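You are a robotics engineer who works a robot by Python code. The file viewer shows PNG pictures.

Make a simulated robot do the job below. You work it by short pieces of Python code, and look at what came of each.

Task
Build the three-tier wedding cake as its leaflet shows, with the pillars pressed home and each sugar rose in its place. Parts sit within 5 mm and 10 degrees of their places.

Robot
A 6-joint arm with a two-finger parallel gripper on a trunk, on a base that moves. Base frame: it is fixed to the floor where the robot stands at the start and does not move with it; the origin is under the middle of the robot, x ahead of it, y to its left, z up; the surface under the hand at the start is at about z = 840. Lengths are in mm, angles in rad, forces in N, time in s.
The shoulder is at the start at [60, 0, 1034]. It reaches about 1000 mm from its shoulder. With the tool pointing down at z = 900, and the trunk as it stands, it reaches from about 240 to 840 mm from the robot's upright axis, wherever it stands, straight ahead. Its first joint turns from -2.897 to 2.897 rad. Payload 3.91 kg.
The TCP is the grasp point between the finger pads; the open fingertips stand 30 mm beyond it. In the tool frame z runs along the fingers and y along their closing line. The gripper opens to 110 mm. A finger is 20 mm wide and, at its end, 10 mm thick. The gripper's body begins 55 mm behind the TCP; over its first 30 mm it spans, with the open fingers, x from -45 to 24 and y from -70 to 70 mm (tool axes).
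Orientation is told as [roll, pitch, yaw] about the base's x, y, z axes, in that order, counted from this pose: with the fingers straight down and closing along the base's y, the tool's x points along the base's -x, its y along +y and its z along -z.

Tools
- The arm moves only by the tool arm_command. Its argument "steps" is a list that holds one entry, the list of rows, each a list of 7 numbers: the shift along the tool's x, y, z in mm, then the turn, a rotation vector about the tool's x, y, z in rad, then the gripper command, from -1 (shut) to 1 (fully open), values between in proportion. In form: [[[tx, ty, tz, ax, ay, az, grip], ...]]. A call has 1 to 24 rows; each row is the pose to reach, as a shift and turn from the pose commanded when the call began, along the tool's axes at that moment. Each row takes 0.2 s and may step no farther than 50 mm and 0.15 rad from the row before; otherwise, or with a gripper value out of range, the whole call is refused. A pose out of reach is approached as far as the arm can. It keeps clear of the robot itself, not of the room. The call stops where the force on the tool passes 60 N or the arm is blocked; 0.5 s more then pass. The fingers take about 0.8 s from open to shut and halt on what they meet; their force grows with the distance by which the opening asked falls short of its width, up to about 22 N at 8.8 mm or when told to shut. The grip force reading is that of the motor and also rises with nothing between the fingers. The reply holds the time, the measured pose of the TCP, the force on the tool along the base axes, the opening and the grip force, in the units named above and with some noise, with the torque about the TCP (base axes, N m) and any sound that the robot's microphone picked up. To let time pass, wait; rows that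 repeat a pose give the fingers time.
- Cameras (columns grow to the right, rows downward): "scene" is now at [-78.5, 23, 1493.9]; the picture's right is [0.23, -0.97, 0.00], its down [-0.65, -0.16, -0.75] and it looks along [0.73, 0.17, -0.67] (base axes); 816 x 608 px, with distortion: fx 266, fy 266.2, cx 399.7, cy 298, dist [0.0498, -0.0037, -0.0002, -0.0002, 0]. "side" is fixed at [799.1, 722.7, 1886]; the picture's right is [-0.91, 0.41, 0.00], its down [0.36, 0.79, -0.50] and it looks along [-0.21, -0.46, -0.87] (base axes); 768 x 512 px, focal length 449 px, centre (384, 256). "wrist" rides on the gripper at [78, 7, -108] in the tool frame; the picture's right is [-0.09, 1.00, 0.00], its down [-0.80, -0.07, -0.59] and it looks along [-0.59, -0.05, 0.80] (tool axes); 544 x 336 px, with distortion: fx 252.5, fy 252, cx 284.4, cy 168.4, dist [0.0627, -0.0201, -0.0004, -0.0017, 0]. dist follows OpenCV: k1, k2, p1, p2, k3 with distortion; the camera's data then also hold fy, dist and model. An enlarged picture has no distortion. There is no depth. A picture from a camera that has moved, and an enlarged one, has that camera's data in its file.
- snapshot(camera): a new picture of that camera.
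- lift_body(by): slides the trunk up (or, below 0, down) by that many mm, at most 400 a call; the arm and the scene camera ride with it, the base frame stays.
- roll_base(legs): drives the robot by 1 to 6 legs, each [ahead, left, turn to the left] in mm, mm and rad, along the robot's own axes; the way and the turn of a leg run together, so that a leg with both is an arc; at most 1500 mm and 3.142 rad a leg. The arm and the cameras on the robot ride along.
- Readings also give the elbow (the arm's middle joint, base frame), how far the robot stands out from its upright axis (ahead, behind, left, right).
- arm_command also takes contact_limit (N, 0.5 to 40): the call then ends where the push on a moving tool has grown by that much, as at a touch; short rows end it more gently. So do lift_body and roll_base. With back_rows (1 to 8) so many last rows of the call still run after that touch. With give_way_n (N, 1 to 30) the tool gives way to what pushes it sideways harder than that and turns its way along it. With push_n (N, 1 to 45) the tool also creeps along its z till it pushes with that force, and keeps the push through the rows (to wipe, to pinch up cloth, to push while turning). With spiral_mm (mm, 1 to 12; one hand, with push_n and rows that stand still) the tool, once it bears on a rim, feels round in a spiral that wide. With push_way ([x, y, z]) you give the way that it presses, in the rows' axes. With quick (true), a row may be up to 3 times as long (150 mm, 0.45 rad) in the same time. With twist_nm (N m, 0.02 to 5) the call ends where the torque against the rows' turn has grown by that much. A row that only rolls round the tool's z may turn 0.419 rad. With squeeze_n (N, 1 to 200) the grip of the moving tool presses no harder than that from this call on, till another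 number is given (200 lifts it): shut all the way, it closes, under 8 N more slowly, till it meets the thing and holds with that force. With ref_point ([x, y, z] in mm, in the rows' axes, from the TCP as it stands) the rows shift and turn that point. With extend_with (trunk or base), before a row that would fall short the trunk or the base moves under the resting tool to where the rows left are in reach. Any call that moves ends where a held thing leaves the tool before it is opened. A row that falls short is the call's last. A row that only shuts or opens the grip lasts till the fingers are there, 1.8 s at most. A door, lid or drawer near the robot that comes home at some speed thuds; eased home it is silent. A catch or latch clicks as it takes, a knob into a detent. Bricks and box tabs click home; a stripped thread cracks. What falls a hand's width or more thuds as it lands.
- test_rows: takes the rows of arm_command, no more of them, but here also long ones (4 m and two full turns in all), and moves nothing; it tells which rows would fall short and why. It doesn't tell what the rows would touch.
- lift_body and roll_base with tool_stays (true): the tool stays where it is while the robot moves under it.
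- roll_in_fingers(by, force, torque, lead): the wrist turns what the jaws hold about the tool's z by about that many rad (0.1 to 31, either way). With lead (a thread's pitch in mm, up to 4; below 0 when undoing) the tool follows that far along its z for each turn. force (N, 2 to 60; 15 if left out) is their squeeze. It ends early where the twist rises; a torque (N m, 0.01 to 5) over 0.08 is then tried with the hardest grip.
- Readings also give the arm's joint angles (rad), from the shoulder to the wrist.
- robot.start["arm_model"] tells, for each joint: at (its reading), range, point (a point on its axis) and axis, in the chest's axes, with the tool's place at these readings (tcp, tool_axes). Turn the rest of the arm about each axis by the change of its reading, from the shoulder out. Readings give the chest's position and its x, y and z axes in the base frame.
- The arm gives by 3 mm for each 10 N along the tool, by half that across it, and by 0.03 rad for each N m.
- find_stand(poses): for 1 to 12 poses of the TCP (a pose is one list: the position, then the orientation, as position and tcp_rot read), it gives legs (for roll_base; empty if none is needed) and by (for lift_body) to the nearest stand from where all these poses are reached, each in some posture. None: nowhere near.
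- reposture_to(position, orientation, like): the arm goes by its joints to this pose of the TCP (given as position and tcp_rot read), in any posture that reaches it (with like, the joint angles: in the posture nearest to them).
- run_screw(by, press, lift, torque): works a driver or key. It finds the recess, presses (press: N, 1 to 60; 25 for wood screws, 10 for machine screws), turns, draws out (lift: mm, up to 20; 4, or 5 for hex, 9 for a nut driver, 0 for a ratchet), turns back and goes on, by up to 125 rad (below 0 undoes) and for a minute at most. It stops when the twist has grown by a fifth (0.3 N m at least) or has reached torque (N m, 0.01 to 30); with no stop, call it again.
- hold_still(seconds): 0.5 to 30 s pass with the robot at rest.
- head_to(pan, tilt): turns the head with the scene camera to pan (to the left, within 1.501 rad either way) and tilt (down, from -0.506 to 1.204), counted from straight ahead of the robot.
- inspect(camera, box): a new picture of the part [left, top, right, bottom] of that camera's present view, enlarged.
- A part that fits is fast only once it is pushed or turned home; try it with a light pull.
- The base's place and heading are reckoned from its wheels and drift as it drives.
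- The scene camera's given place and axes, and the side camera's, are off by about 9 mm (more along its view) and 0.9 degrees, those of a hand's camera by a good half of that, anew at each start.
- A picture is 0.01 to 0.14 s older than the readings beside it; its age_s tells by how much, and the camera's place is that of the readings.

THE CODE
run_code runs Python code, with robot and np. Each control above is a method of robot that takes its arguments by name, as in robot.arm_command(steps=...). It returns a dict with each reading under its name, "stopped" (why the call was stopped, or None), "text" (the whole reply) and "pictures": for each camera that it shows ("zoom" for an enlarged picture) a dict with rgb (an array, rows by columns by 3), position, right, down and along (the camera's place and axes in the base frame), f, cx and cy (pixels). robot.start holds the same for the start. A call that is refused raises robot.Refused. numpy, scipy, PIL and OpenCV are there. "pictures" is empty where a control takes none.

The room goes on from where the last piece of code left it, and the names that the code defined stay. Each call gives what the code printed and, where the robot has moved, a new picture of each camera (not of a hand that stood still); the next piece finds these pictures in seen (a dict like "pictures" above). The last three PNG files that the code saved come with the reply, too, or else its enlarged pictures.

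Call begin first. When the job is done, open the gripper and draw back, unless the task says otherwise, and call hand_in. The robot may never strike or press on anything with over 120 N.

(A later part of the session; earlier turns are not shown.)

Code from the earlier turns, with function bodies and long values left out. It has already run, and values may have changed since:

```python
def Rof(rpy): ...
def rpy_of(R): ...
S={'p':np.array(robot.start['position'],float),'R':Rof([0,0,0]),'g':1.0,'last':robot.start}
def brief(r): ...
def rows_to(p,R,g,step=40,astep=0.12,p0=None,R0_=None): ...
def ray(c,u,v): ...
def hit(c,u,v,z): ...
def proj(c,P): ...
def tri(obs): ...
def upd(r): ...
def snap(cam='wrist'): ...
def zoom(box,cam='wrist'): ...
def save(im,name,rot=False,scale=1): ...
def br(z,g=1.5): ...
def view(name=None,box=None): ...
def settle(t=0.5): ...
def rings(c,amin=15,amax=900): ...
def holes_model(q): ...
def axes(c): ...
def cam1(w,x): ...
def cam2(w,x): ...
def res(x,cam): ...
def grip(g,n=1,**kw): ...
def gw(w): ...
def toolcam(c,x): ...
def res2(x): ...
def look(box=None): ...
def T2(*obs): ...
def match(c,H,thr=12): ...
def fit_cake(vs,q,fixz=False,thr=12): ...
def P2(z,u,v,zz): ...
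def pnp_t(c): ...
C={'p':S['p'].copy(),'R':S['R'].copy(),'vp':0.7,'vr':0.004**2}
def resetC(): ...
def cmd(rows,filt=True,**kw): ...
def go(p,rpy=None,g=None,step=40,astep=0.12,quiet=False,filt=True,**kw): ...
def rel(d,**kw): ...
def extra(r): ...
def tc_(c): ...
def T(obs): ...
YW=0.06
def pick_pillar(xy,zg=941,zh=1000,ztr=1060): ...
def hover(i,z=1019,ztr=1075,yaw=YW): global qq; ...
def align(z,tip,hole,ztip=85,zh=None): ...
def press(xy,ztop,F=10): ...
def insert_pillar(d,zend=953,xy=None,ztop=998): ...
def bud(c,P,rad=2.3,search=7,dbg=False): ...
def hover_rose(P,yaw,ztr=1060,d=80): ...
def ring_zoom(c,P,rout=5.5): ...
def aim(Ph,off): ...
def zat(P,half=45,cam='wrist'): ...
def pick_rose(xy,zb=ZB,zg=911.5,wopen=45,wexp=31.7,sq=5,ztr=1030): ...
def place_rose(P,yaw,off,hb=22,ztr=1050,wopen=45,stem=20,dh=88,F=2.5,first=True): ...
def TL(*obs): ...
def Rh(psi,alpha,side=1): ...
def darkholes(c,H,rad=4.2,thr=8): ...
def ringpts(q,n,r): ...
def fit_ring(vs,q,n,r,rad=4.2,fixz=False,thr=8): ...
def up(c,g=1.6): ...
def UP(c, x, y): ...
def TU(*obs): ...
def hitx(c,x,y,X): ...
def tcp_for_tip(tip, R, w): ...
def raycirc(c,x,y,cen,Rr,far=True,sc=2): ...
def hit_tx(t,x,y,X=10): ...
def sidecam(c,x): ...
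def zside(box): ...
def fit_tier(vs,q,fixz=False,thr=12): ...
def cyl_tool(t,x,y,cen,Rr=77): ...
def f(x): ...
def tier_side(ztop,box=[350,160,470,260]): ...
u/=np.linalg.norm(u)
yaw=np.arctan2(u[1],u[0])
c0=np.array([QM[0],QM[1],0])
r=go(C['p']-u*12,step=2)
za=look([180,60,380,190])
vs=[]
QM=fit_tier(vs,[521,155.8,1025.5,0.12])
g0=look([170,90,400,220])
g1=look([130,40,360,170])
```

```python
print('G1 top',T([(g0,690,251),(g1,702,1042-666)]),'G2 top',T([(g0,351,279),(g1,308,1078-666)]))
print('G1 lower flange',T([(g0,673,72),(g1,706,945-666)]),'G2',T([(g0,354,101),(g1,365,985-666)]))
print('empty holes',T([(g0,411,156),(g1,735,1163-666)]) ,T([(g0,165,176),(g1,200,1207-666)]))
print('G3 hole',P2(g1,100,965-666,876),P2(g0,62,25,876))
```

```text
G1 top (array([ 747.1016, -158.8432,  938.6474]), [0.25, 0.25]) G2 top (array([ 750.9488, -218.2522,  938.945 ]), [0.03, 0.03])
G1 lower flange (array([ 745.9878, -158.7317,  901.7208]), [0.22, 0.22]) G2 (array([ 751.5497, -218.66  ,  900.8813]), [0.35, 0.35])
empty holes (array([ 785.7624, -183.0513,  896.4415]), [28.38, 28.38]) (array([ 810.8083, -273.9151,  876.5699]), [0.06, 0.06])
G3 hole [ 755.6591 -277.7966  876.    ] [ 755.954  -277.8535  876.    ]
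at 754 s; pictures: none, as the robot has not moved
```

```python
HM=ringpts(QM,3,40.1); print(HM.round(1))
def hover_g(P):
    go(C['p']*[1,1,0]+[-60,40,1175],quiet=True)
    go([P[0],P[1],1175],[0,0,YW],quiet=True,filt=False); settle()
    go([P[0],P[1],P[2]+90],step=15,quiet=True); settle()
    z6=look([235,70,325,130]); pz=proj(seen['side'],P)[0]; zs=zoom([pz[0]-36,pz[1]-32,pz[0]+36,pz[1]+16],'side')
    save(br(z6,1.1),'a.png',False,2); save(zs,'b.png'); print(S['p'],C['p'])
    return z6
pick_pillar([746.6,-158.8],zg=929.5,zh=990,ztr=1020); z6=hover_g(HM[0])
```

```text
[[ 559.8  160.8 1025.7]
 [ 495.9  188.1 1025.7]
 [ 504.3  119.1 1025.7]]
t 759.5 pos [745.8, -159.4, 931.5] rot [0.003, 0.006, 0.056] F [-0.1, 0.4, 0.2] T [-0.02, 0.04, 0.03] w 20.8 gf 21.9 stop None
[ 558.4  161.4 1116.5] [ 559.5361  161.0041 1115.9942]
at 770 s; pictures: scene, wrist, side, a.png, b.png
```

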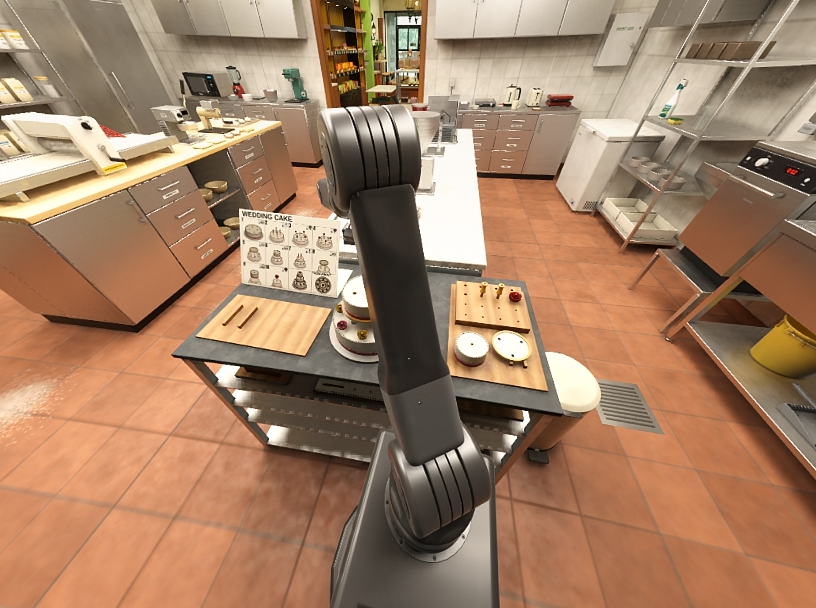

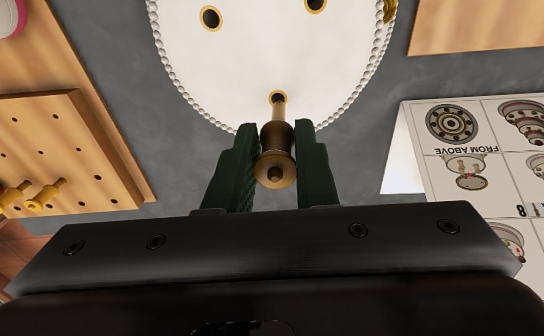

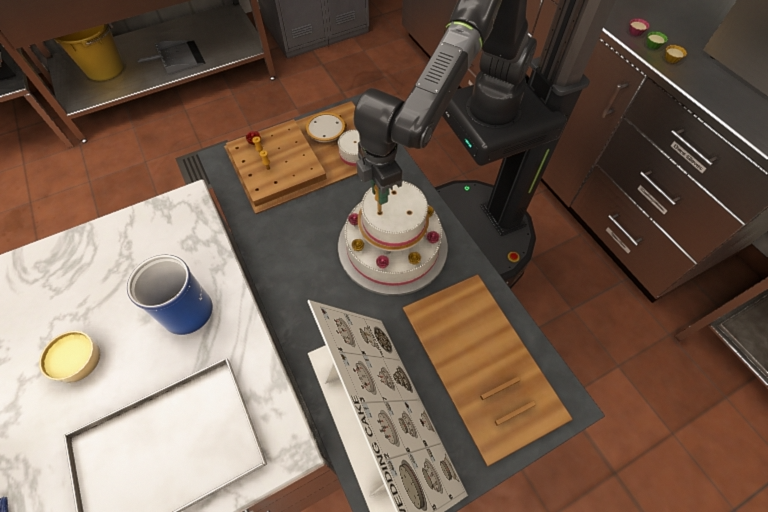

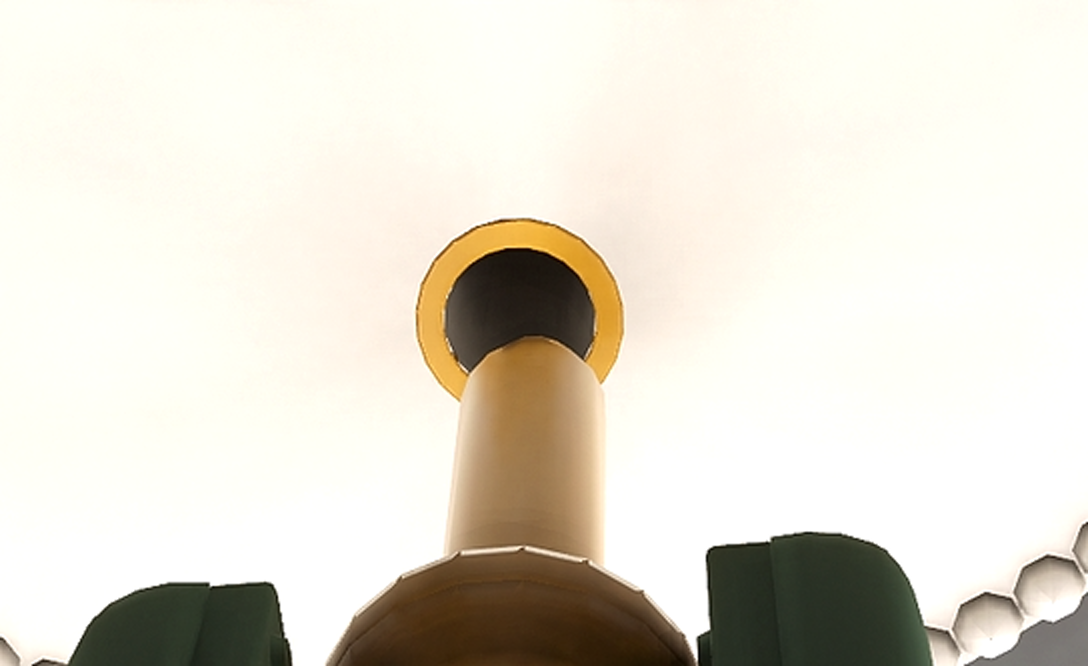

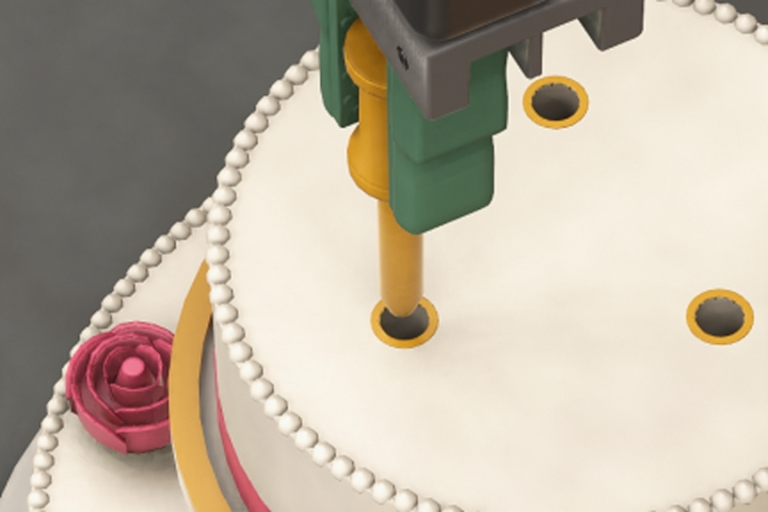

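```python
def insert_g(d,P):
    rel(d,quiet=True)
    r=go(C['p']*[1,1,0]+[0,0,P[2]+35],step=3,contact_limit=4)
    assert not r['stopped']
    r=grip(gw(36)); print(extra(r))
    rel([0,0,56],step=20,quiet=True)
    press(P,P[2]+74.8)
insert_g(align(z6,(533,407),(520,322),75,QM[2]),HM[0])
go([600,60,1160],quiet=True)
pick_pillar([751,-218.4],zg=929.5,zh=990,ztr=1020); z6=hover_g(HM[1])
```

```text
tip [-1.   0.2 75. ] shift [  0.1  -1.3 -15.8]
t 774.2 pos [558.6, 158.7, 1061.3] rot [0.003, 0.002, 0.059] F [-1.7, 2.0, 1.4] T [0.04, 0.05, -0.01] w 21.0 gf 21.9 stop None
['mean force: [-0.79, 0.5, -0.27]']
t 780.9 pos [558.7, 161.4, 1099.3] rot [0.003, -0.004, 0.067] F [-0.1, 0.3, 1.1] T [0.0, 0.0, -0.01] w 0.2 gf 17.3 stop stopped in row 15: the force on the tool changed by as much as was asked; the commanded pose now lies on the row's line, as far along as the tool got
['heard: snap', "stopped in row 15: the force on the tool changed by as much as was asked; the commanded pose now lies on the row's line, as far along as the tool got"]
press at [558.7, 161.4, 1099.3] ['heard: snap']
t 791.5 pos [750.9, -220.8, 927.6] rot [-0.003, 0.006, 0.051] F [-0.7, 0.3, -0.5] T [0.03, 0.01, 0.0] w 21.0 gf 22.2 stop None
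[ 494.7  188.9 1114.1] [ 495.6157  188.2908 1115.2338]
at 802 s; pictures: scene, wrist, side, a.png, b.png
```

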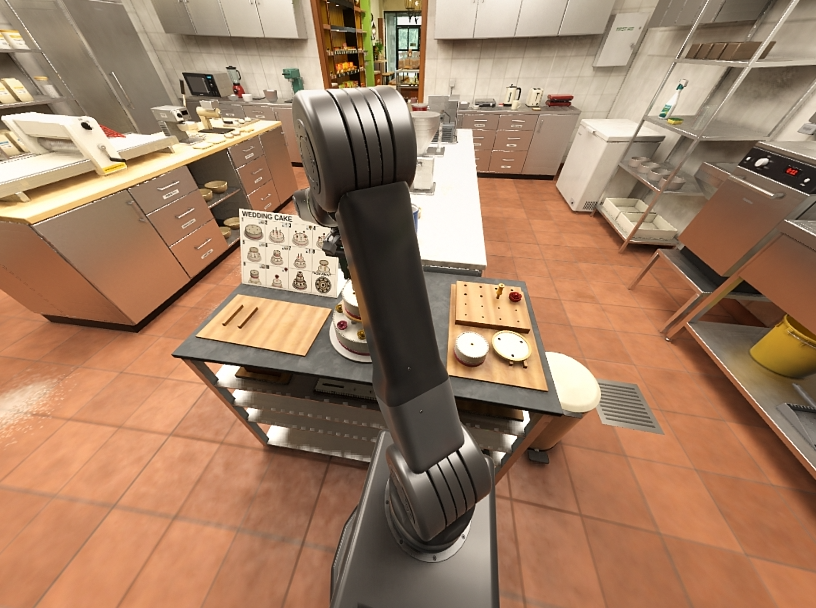

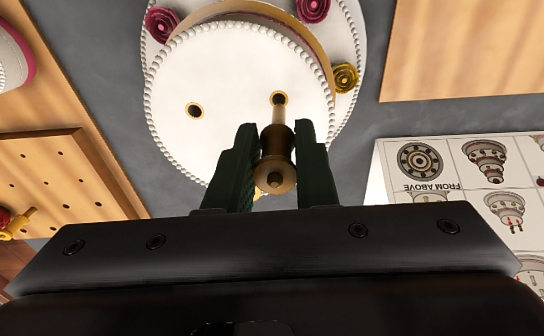

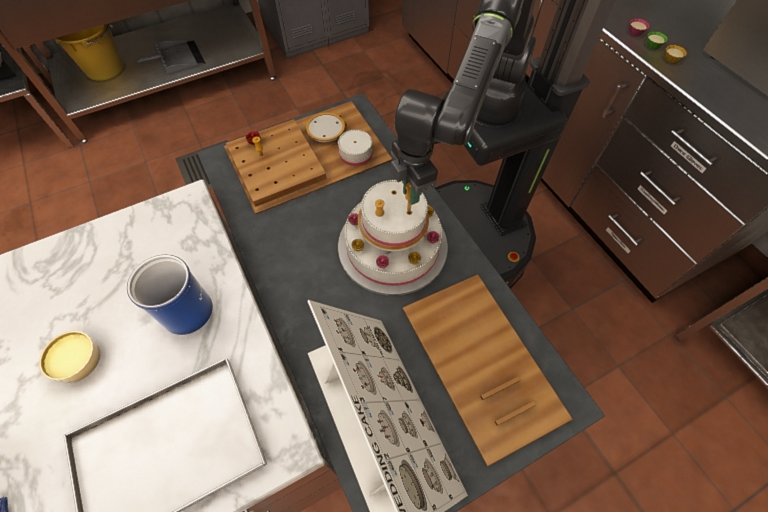

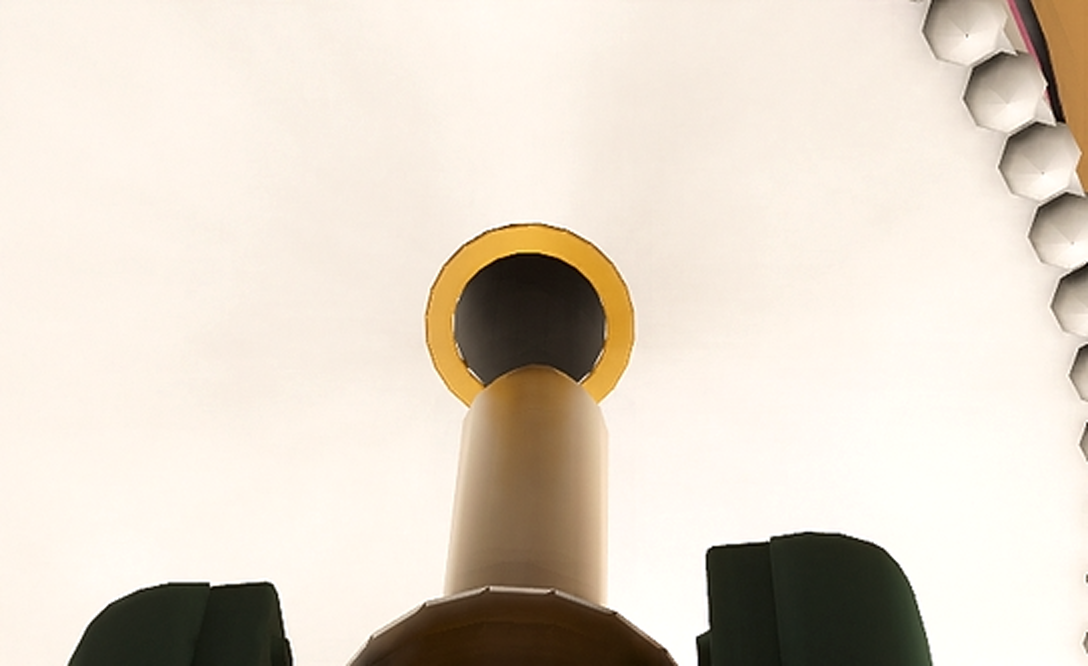

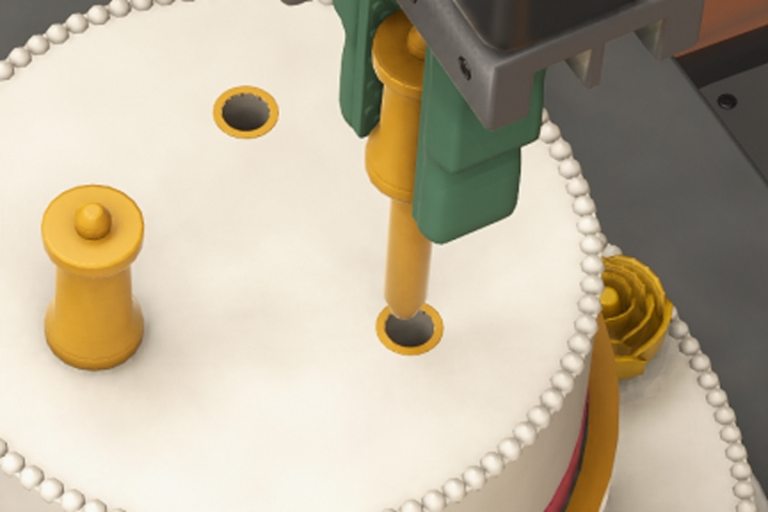

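```python
insert_g(align(z6,(535,436),(530,327),73.5,QM[2]),HM[1])
go([600,60,1160],quiet=True)
def pick_pillar(xy,zg=941,zh=1000,ztr=1060,wo=42):
    go([720,xy[1]+20,ztr],[0,0,YW],gw(wo),quiet=True,filt=False); settle()
    go([xy[0],xy[1],zh],quiet=True)
    r=go([xy[0],xy[1],zg],step=15,contact_limit=4,quiet=True)
    assert not r['stopped']
    r=grip(-1); r=settle(); brief(r)
    assert 18<r['gripper_width']<24
    r=rel([0,0,45],step=8,contact_limit=8,quiet=True)
    assert not r['stopped']
    r=rel([0,0,30],step=15,quiet=True)
    go([740,xy[1]+30,ztr+15],quiet=True)
pick_pillar([755,-277.5],zg=930,zh=990,ztr=1020,wo=35); z6=hover_g(HM[2])
```

```text
tip [-2.4  0.3 73.5] shift [ -1.8  -0.6 -14.9]
t 806.7 pos [494.1, 186.6, 1061.4] rot [0.005, -0.003, 0.062] F [-0.4, 3.0, 0.3] T [0.12, -0.01, 0.03] w 21.0 gf 21.8 stop None
['mean force: [-0.09, 1.8, 0.08]']
t 813.4 pos [495.6, 188.1, 1099.1] rot [0.003, -0.001, 0.062] F [0.0, -0.3, 2.3] T [-0.01, -0.01, 0.01] w 0.1 gf 16.4 stop stopped in row 15: the force on the tool changed by as much as was asked; the commanded pose now lies on the row's line, as far along as the tool got
['heard: snap', "stopped in row 15: the force on the tool changed by as much as was asked; the commanded pose now lies on the row's line, as far along as the tool got"]
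press at [495.6, 188.1, 1099.1] ['heard: snap']
t 824.6 pos [753.8, -278.2, 929.8] rot [-0.002, 0.005, 0.062] F [0.2, -1.0, 0.7] T [-0.02, -0.02, -0.01] w 21.0 gf 21.6 stop None
[ 505.8  118.8 1114.7] [ 504.703   119.031  1115.4199]
at 836 s; pictures: scene, wrist, side, a.png, b.png
```

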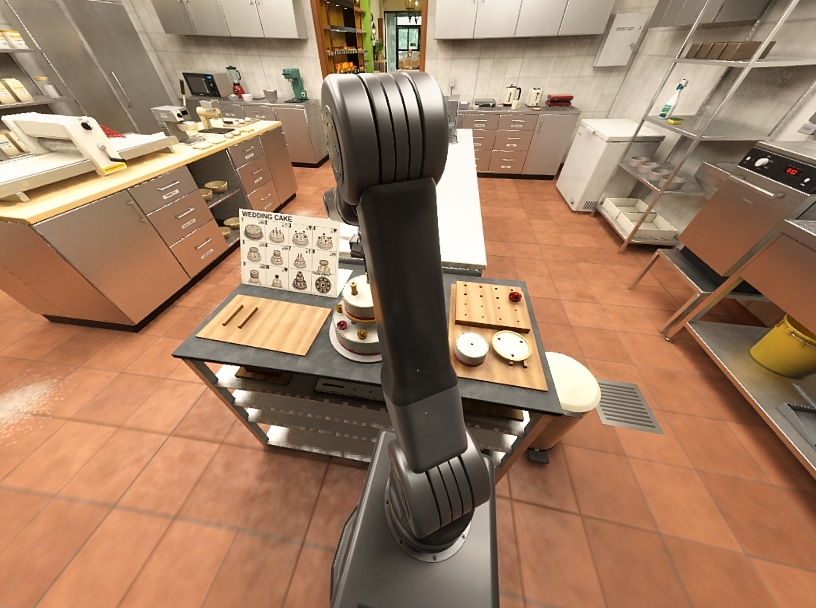

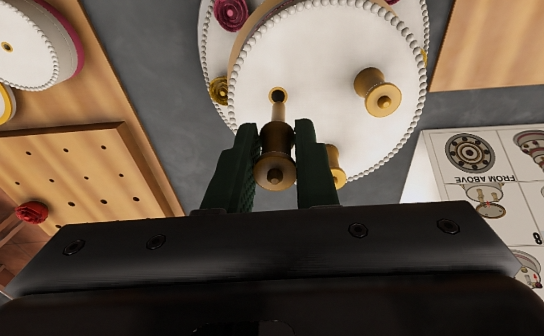

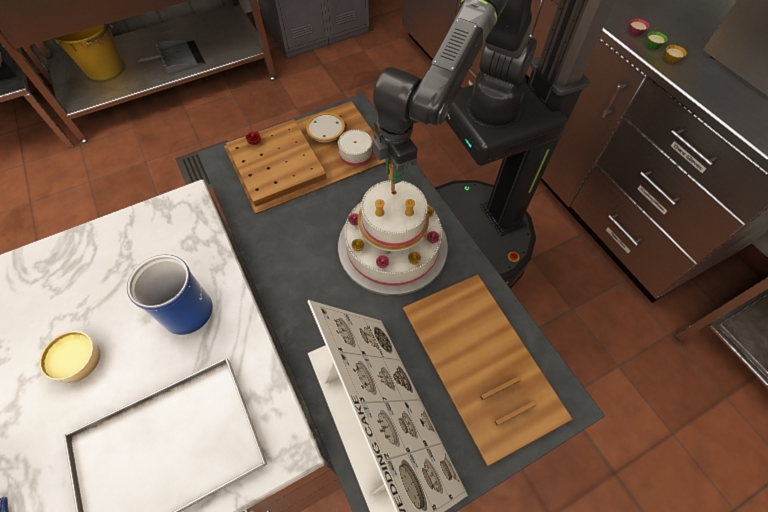

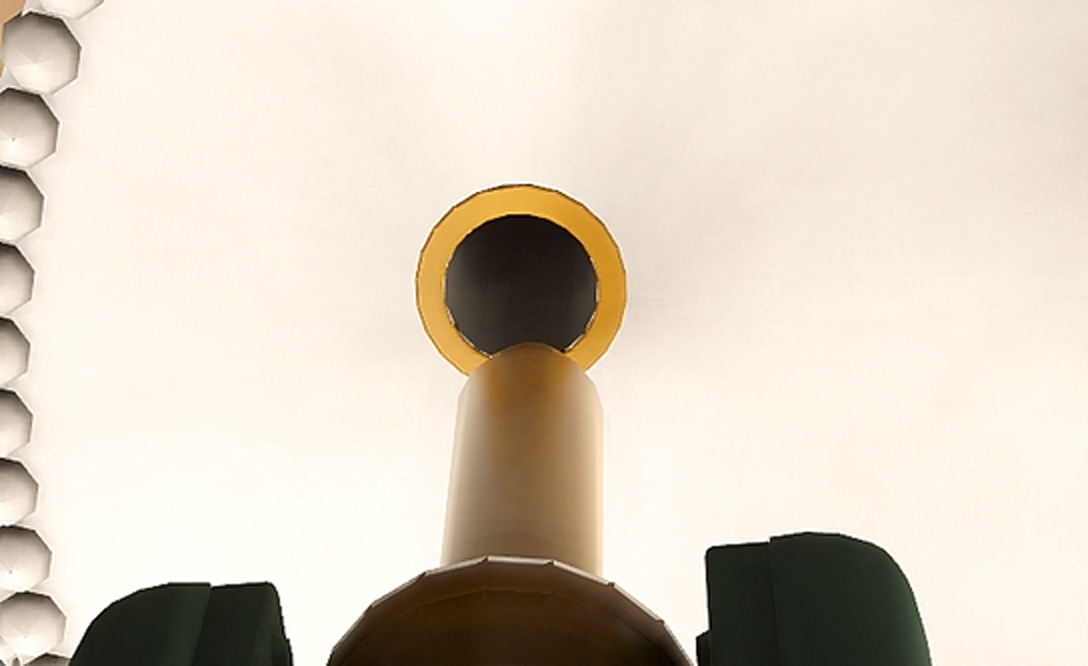

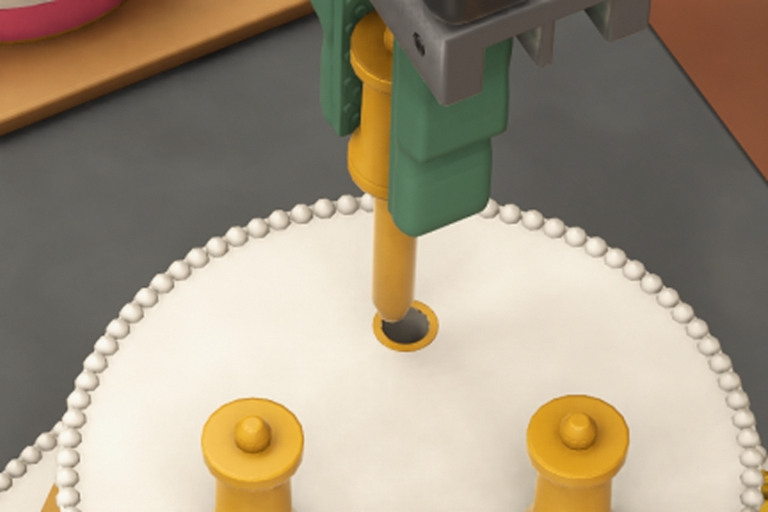

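```python
insert_g(align(z6,(530,414),(521,289),74.5,QM[2]),HM[2])
go([500,0,1160],g=1,quiet=True)
SV=[]
for p,o in [([500,-240,1010],[0,0,0]),([500,-280,1000],[0,0,1.0]),([500,-240,1000],[0,0,-1.1])]:
    go(p,o,1,quiet=True); settle(); SV.append(look())
save(np.vstack([SV[0]['rgb'],SV[1]['rgb']]),'a.png',False,2);save(SV[2],'b.png',False,2)
```

```text
tip [-1.3  0.  74.5] shift [ -3.2  -0.8 -14.5]
t 841.0 pos [501.4, 119.9, 1060.2] rot [-0.002, -0.006, 0.052] F [1.2, 0.2, 0.6] T [0.01, -0.02, 0.01] w 21.0 gf 22.2 stop None
['mean force: [0.2, -0.29, -0.11]']
t 847.5 pos [505.2, 119.2, 1099.2] rot [-0.005, -0.005, 0.056] F [0.9, -0.4, 0.2] T [0.01, 0.0, 0.01] w 0.0 gf 18.0 stop stopped in row 14: the force on the tool changed by as much as was asked; the commanded pose now lies on the row's line, as far along as the tool got
['heard: snap', "stopped in row 14: the force on the tool changed by as much as was asked; the commanded pose now lies on the row's line, as far along as the tool got"]
press at [505.2, 119.2, 1099.2] ['heard: snap']
at 860 s; pictures: scene, wrist, side, a.png, b.png
```

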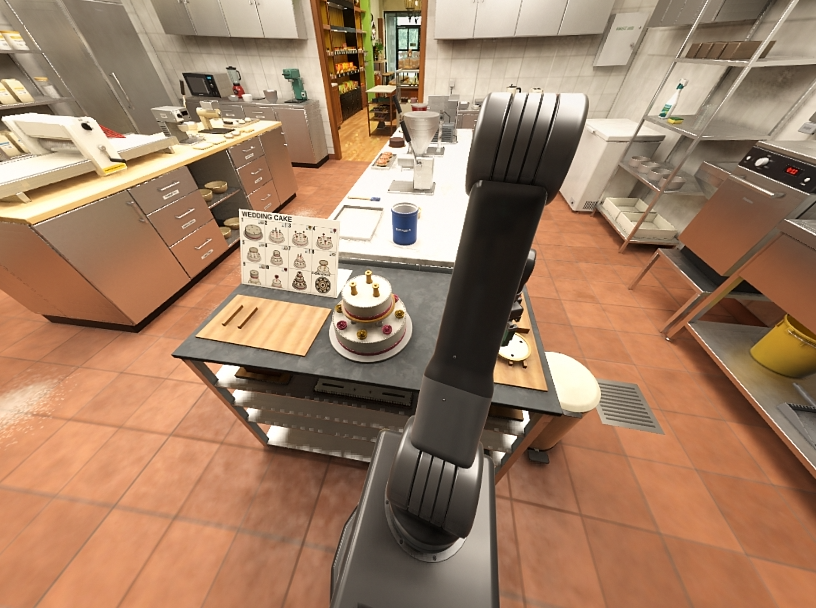

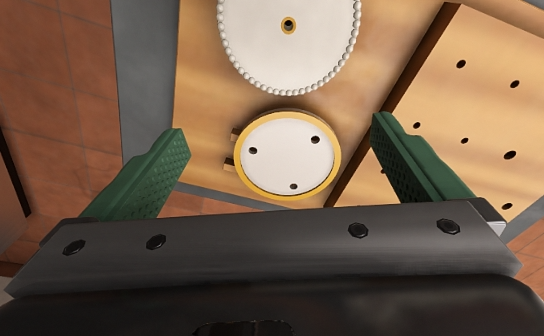

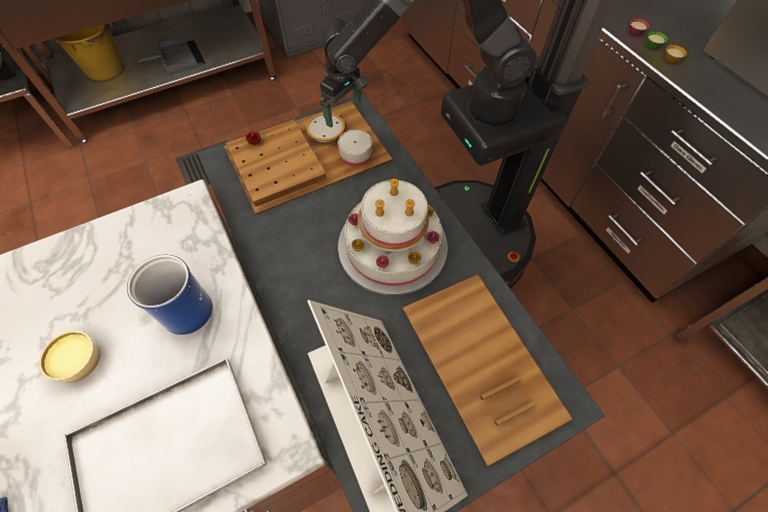

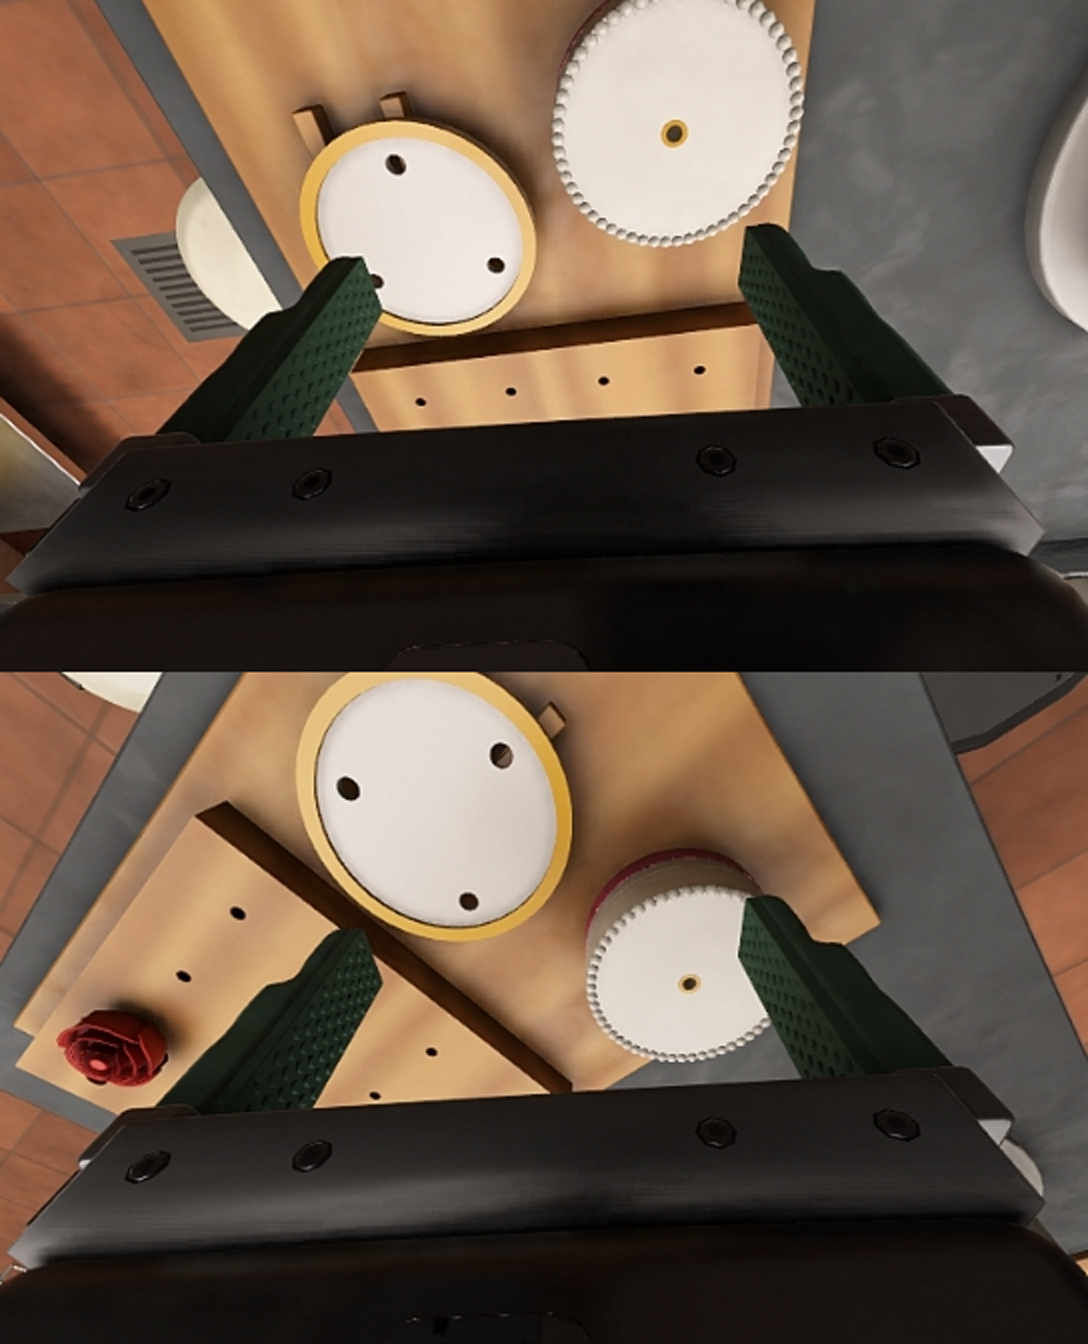

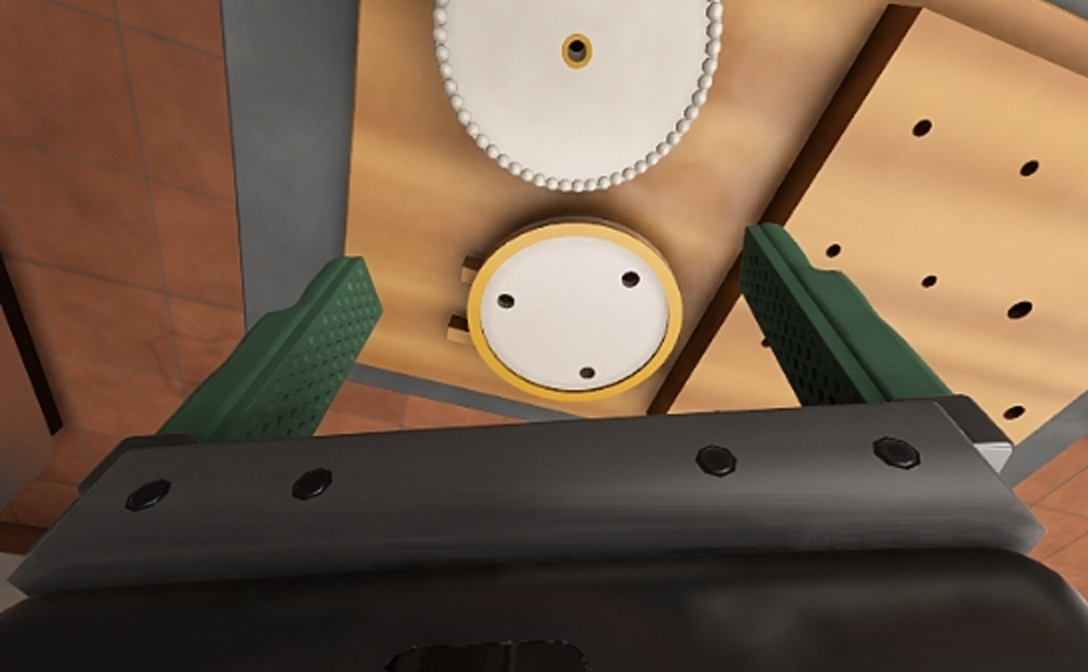

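```python
h1=T([(SV[0],395,164),(SV[1],501,755-672),(SV[2],506,301)]);h2=T([(SV[0],496,265),(SV[1],469,902-672),(SV[2],630,279)]);h3=T([(SV[1],348,789-672),(SV[2],587,373)])
print(h1,h2,h3); ps=np.mean([h1[0],h2[0],h3[0]],0); print(ps,[np.degrees(np.arctan2(*(h[0]-ps)[1::-1])).round(1) for h in (h1,h2,h3)])
QS=fit_ring(SV,[ps[0],ps[1],ps[2],np.arctan2(*(h2[0]-ps)[1::-1])],3,40.1)
print('R',[np.linalg.norm((P2(SV[2],u,v,QS[2]+3)-QS[:3])[:2]).round(1) for u,v in [(467,310),(482,310),(670,315),(684,315),(580,401),(580,223)]])
tt=T([(SV[0],674,133),(SV[1],689,984-672),(SV[2],577,50)]); print('top tier',tt); TT=tt[0]
print('R',[np.linalg.norm((P2(SV[2],u,v,TT[2])-TT)[:2]).round(1) for u,v in [(433,20),(441,20),(715,15),(723,15),(580,192),(580,186)]], [np.linalg.norm((P2(SV[1],u,v-672,848)-TT)[:2]).round(1) for u,v in [(680,849),(620,873),(740,865)]])
print('rails',P2(SV[0],294,114,862),P2(SV[0],314,108,862),P2(SV[0],380,100,862),P2(SV[0],400,95,862))
print('block',P2(SV[0],360,371,876),P2(SV[0],740,326,876))
print('table/board edges',P2(SV[2],220,0,840),P2(SV[2],246,330,840),P2(SV[2],360,0,848),P2(SV[2],345,255,848),'right',P2(SV[2],360,362,848),P2(SV[2],600,417,848),P2(SV[2],350,381,840),P2(SV[2],530,421,840))
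```

```text
(array([ 498.8813, -320.5787,  868.5378]), [0.68, 0.64, 0.16]) (array([ 556.3513, -281.6898,  869.1083]), [0.54, 0.61, 0.15]) (array([ 560.7139, -350.6178,  870.3984]), [0.06, 0.06])
[ 538.6488 -317.6287  869.3482] [np.float64(-175.8), np.float64(63.8), np.float64(-56.2)]
fit [ 538.901 -317.851  868.815    1.113] deg 63.8 rms 0.34 [2, 3, 3]
R [np.float64(60.3), np.float64(52.1), np.float64(53.5), np.float64(61.2), np.float64(60.8), np.float64(60.1)]
top tier (array([ 487.9038, -191.3291,  897.7572]), [0.64, 0.98, 0.39])
R [np.float64(50.8), np.float64(48.1), np.float64(48.1), np.float64(50.7), np.float64(51.2), np.float64(48.6)] [np.float64(48.9), np.float64(49.1), np.float64(49.4)]
rails [ 474.3957 -362.135   862.    ] [ 472.5236 -352.0042  862.    ] [ 471.3246 -320.858   862.    ] [ 469.9451 -311.1522  862.    ]
block [ 617.8996 -375.7822  876.    ] [ 603.8504 -145.9199  876.    ]
table/board edges [ 342.8749 -240.2033  840.    ] [ 356.197  -422.9666  840.    ] [ 399.8152 -215.2724  848.    ] [ 408.2685 -339.2044  848.    ] right [ 427.4297 -415.3689  848.    ] [ 593.7403 -402.5848  848.    ] [ 422.2172 -442.9386  840.    ] [ 550.7767 -433.5151  840.    ]
at 860 s; pictures: none, as the robot has not moved
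```

```python
phi=QS[3]+np.radians(120); ur=np.array([np.cos(phi),np.sin(phi),0]); YP=phi-np.pi/2
gp=np.array([QS[0],QS[1],0])+ur*56.7
go(gp+[0,0,1000],[0,0,YP],gw(24),quiet=True); settle()
go(gp+[0,0,915],step=25,quiet=True); settle()
w=look(); q=fit_ring([w],QS,3,40.1,fixz=True)
r=go(gp+[0,0,894],step=1,contact_limit=2); r=settle(); brief(r)
za=look([200,70,360,170])
r=grip(-1,squeeze_n=200); r=settle(); brief(r)
w0=look()
r=rel([0,0,15],step=2); r=settle(2); brief(r); print(extra(r))
w1=look(); save(np.vstack([w0['rgb'],w1['rgb']]),'a.png',False,2); save(za,'b.png')
```

```text
fit [ 538.427 -317.722  868.815    1.111] deg 63.7 rms 0.01 [2]
t 872.1 pos [481.7, -321.7, 897.2] rot [0.002, -0.001, 1.638] F [0.3, -0.3, 2.2] T [0.0, -0.02, -0.02] w 24.1 gf 0.1 stop stopped in row 20: the force on the tool changed by as much as was asked; the commanded pose now lies on the row's line, as far along as the tool got
["stopped in row 20: the force on the tool changed by as much as was asked; the commanded pose now lies on the row's line, as far along as the tool got"]
t 872.6 pos [481.6, -321.2, 899.0] rot [0.002, -0.003, 1.64] F [0.2, 0.0, 0.5] T [-0.01, -0.03, -0.01] w 24.2 gf 0.0 stop None
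t 873.9 pos [481.3, -321.1, 899.3] rot [0.004, -0.003, 1.64] F [0.5, 0.4, -0.5] T [0.02, 0.0, 0.03] w 7.1 gf 21.8 stop None
t 875.8 pos [481.5, -322.3, 911.6] rot [0.004, -0.003, 1.638] F [0.0, -0.4, -0.7] T [0.0, 0.03, -0.03] w 7.1 gf 22.0 stop None
t 877.8 pos [481.6, -322.2, 911.5] rot [0.004, -0.003, 1.64] F [-0.1, 0.0, -0.5] T [0.0, 0.01, -0.01] w 7.1 gf 21.3 stop None
['mean force: [0.23, -0.02, -0.48]']
at 878 s; pictures: scene, wrist, side, a.png, b.png
```

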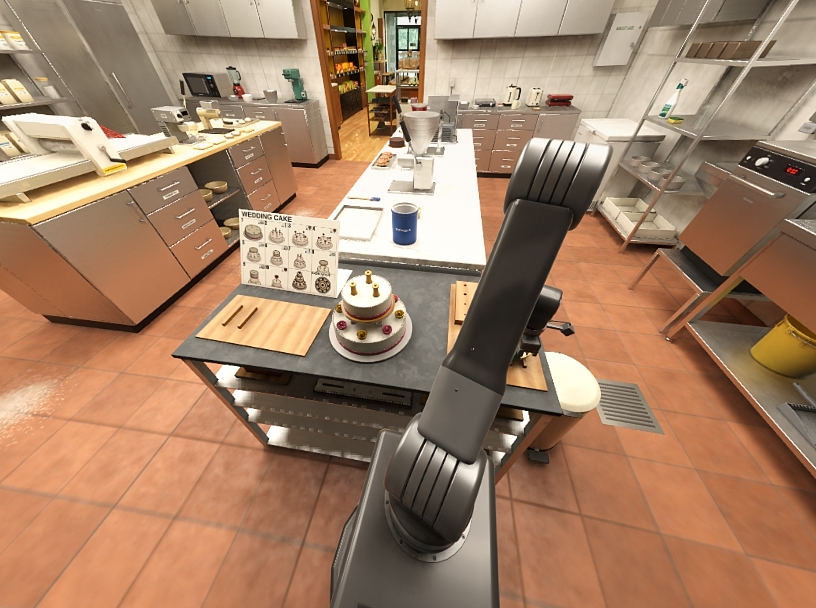

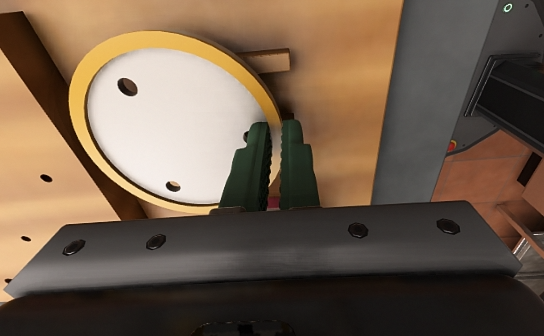

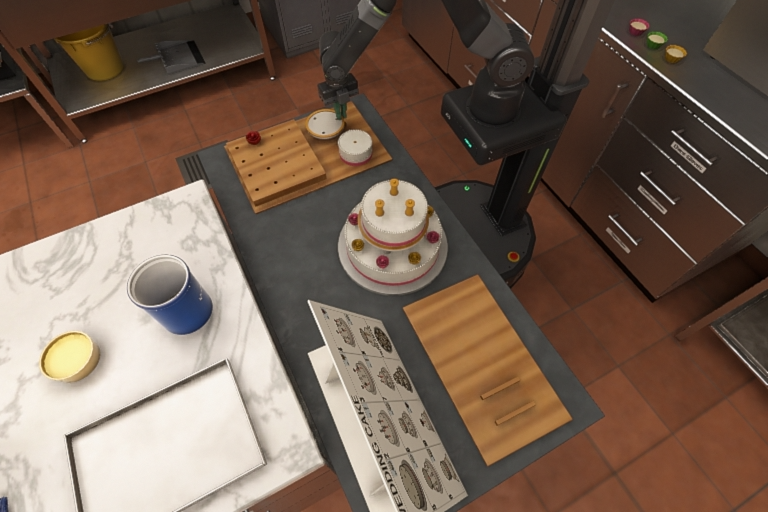

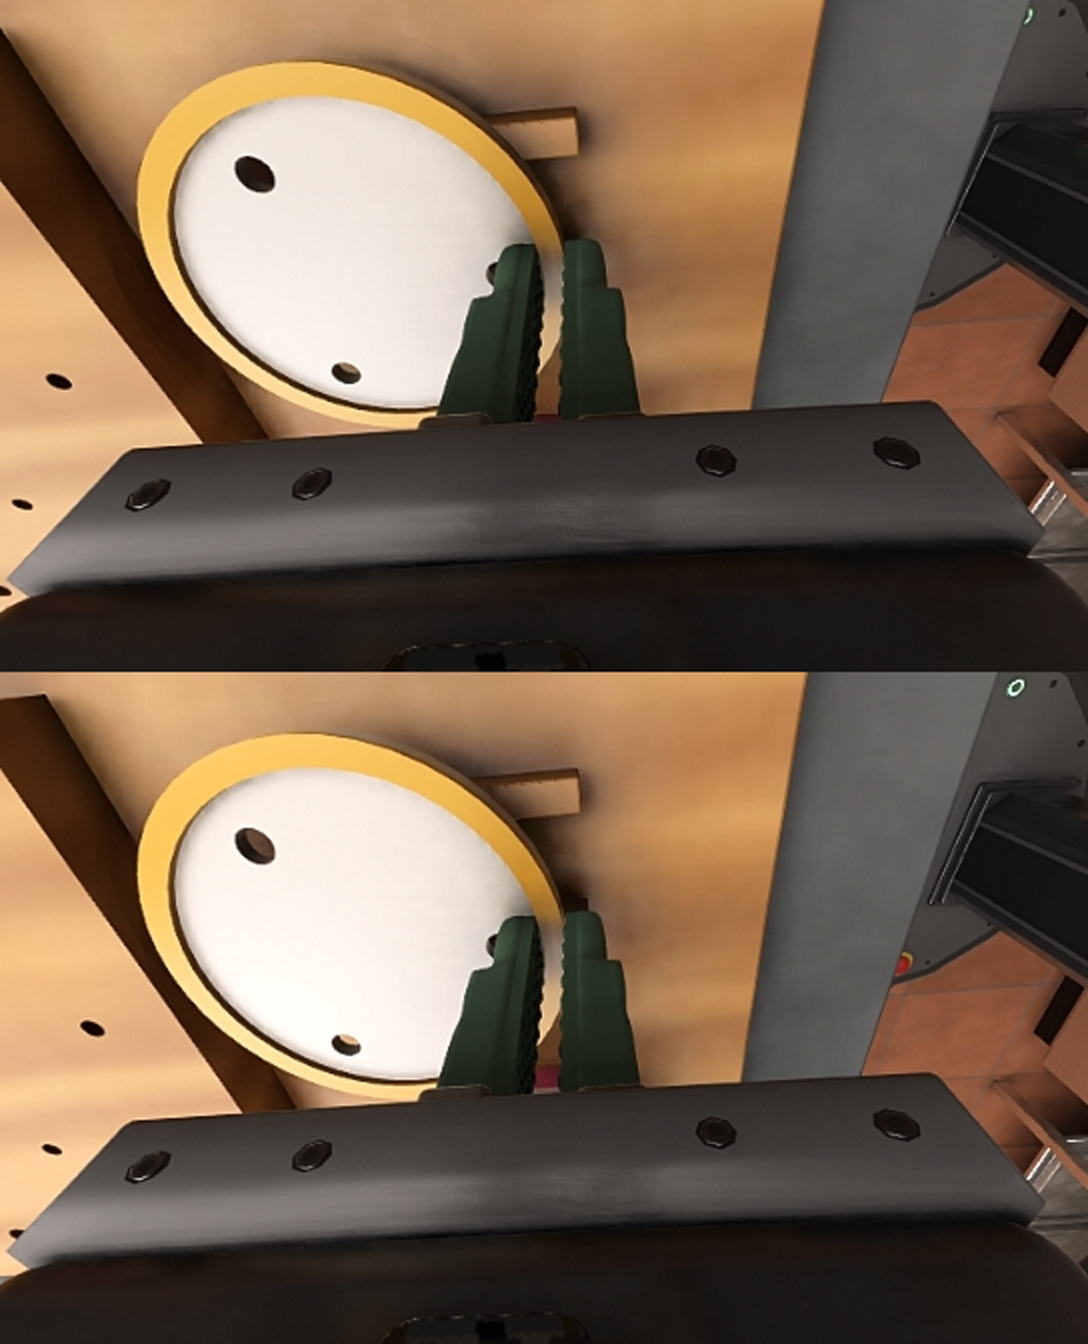

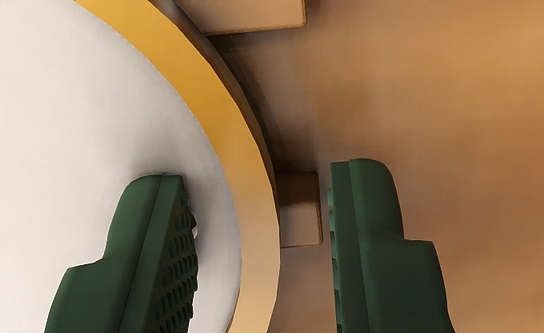

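```python
t=tc_(w1); 
ha=P2(t,255,846-672,29.7); hb=P2(t,346,1044-672,29.7); print(ha,hb,np.linalg.norm(ha-hb))
m=(ha+hb)/2; e=(hb-ha)/np.linalg.norm(hb-ha); nn=np.array([-e[1],e[0],0]); nn*=np.sign(nn[1])
PS=m+nn*20.05; print('plate centre in tool',PS,'pinch dir',nn)
go(C['p']+[0,0,100],step=10,quiet=True)
ZS1=zside([355,165,435,230]); save(ZS1,'b.png')
go([480,-200,1150],[0,0,1.2],step=15,astep=0.06,quiet=True); settle()
w2=look(); save(np.vstack([w1['rgb'],w2['rgb']]),'a.png')
```

```text
[ 35.1806 -75.7397  29.7   ] [-33.9141 -76.493   29.7   ] 69.09880820188297
plate centre in tool [  0.4147 -56.0675  29.7   ] pinch dir [-0.0109  0.9999 -0.    ]
at 884 s; pictures: scene, wrist, side, b.png, a.png
```

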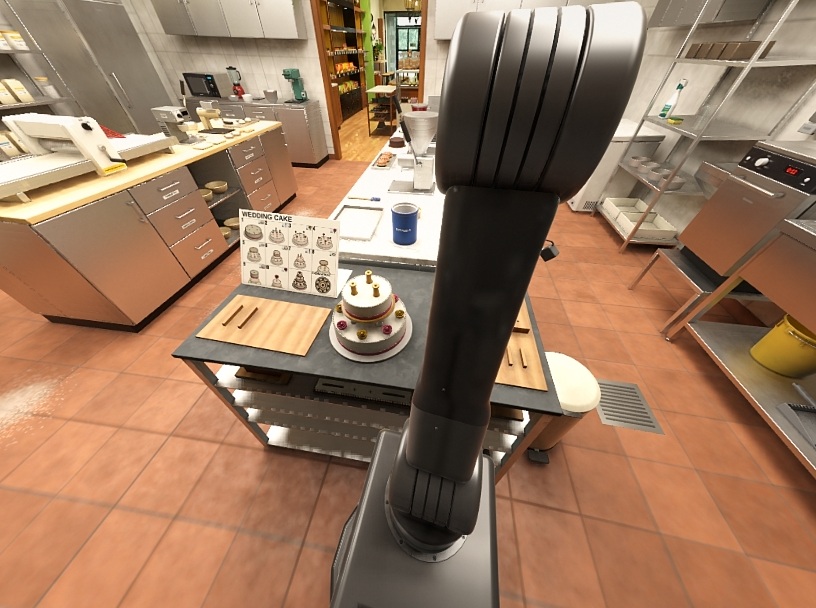

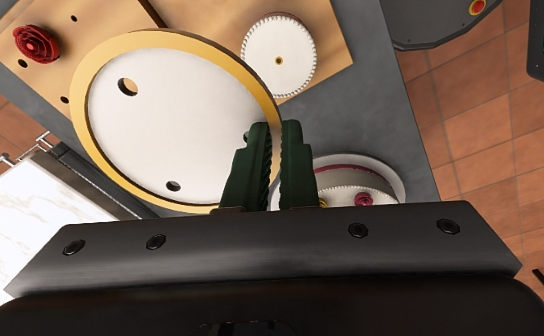

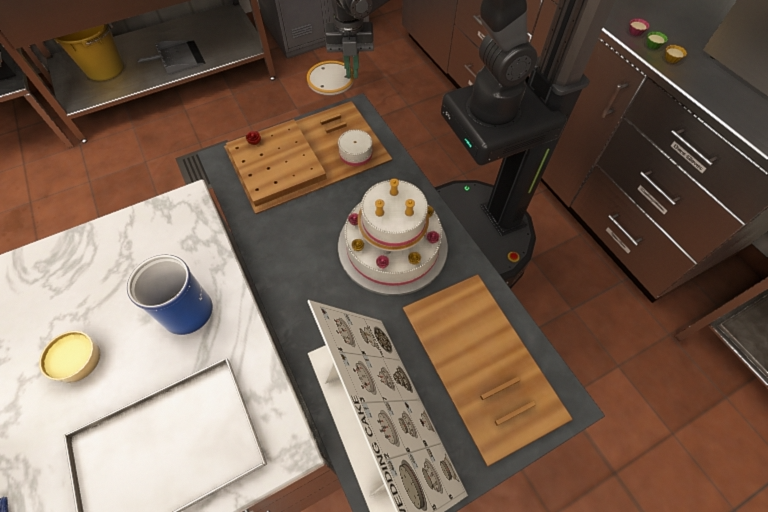

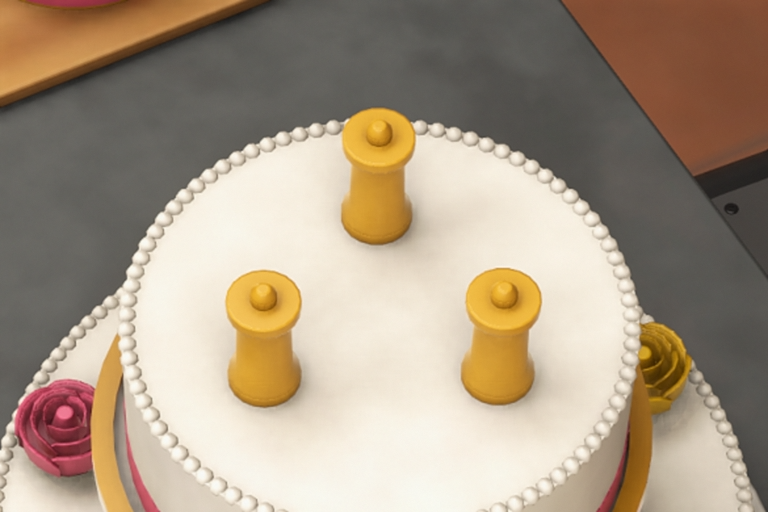

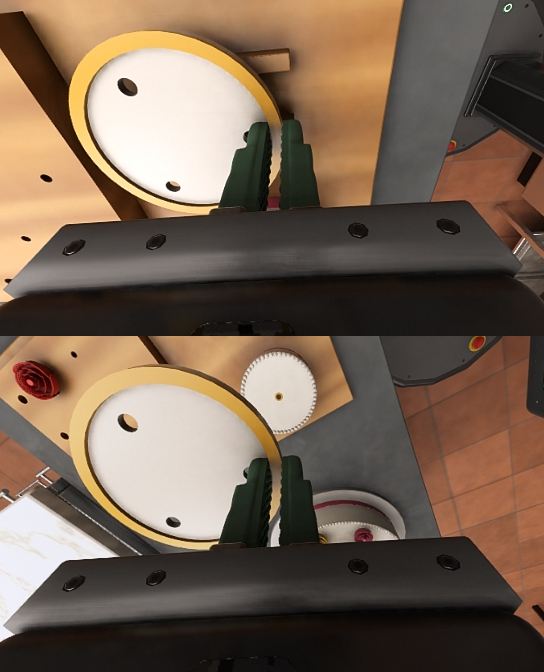

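```python
fs=np.array([hit(ZS1,u,v,1024.8+40.3) for u,v in [(263,301),(504,299),(379,139)]]); cs=fs.mean(0); print(cs,np.linalg.norm(fs-cs,axis=1),np.degrees(np.arctan2(*(fs-cs)[:,1::-1].T)))
yawS=np.radians(37.5); R=Rof([0,0,yawS])
tgt=np.array([QM[0],QM[1],0])-R@PS*[1,1,0]; print(tgt)
go(tgt-R[:,1]*115+[0,0,1150],R,step=15,astep=0.06,quiet=True)
go(tgt-R[:,1]*115+[0,0,1130],R,step=10,quiet=True); settle()
za=look([290,40,490,190]); save(za,'a.png',False,2)
print((proj(za,HM+[0,0,40.3])*2).round())
```

```text
[ 520.0948  158.011  1065.1   ] [39.9726 39.8833 39.53  ] [   6.5394  127.1978 -113.2439]
[486.211  200.7281   0.    ]
[[294. 475.]
 [695. 258.]
 [310.  49.]]
at 891 s; pictures: scene, wrist, side, a.png
```

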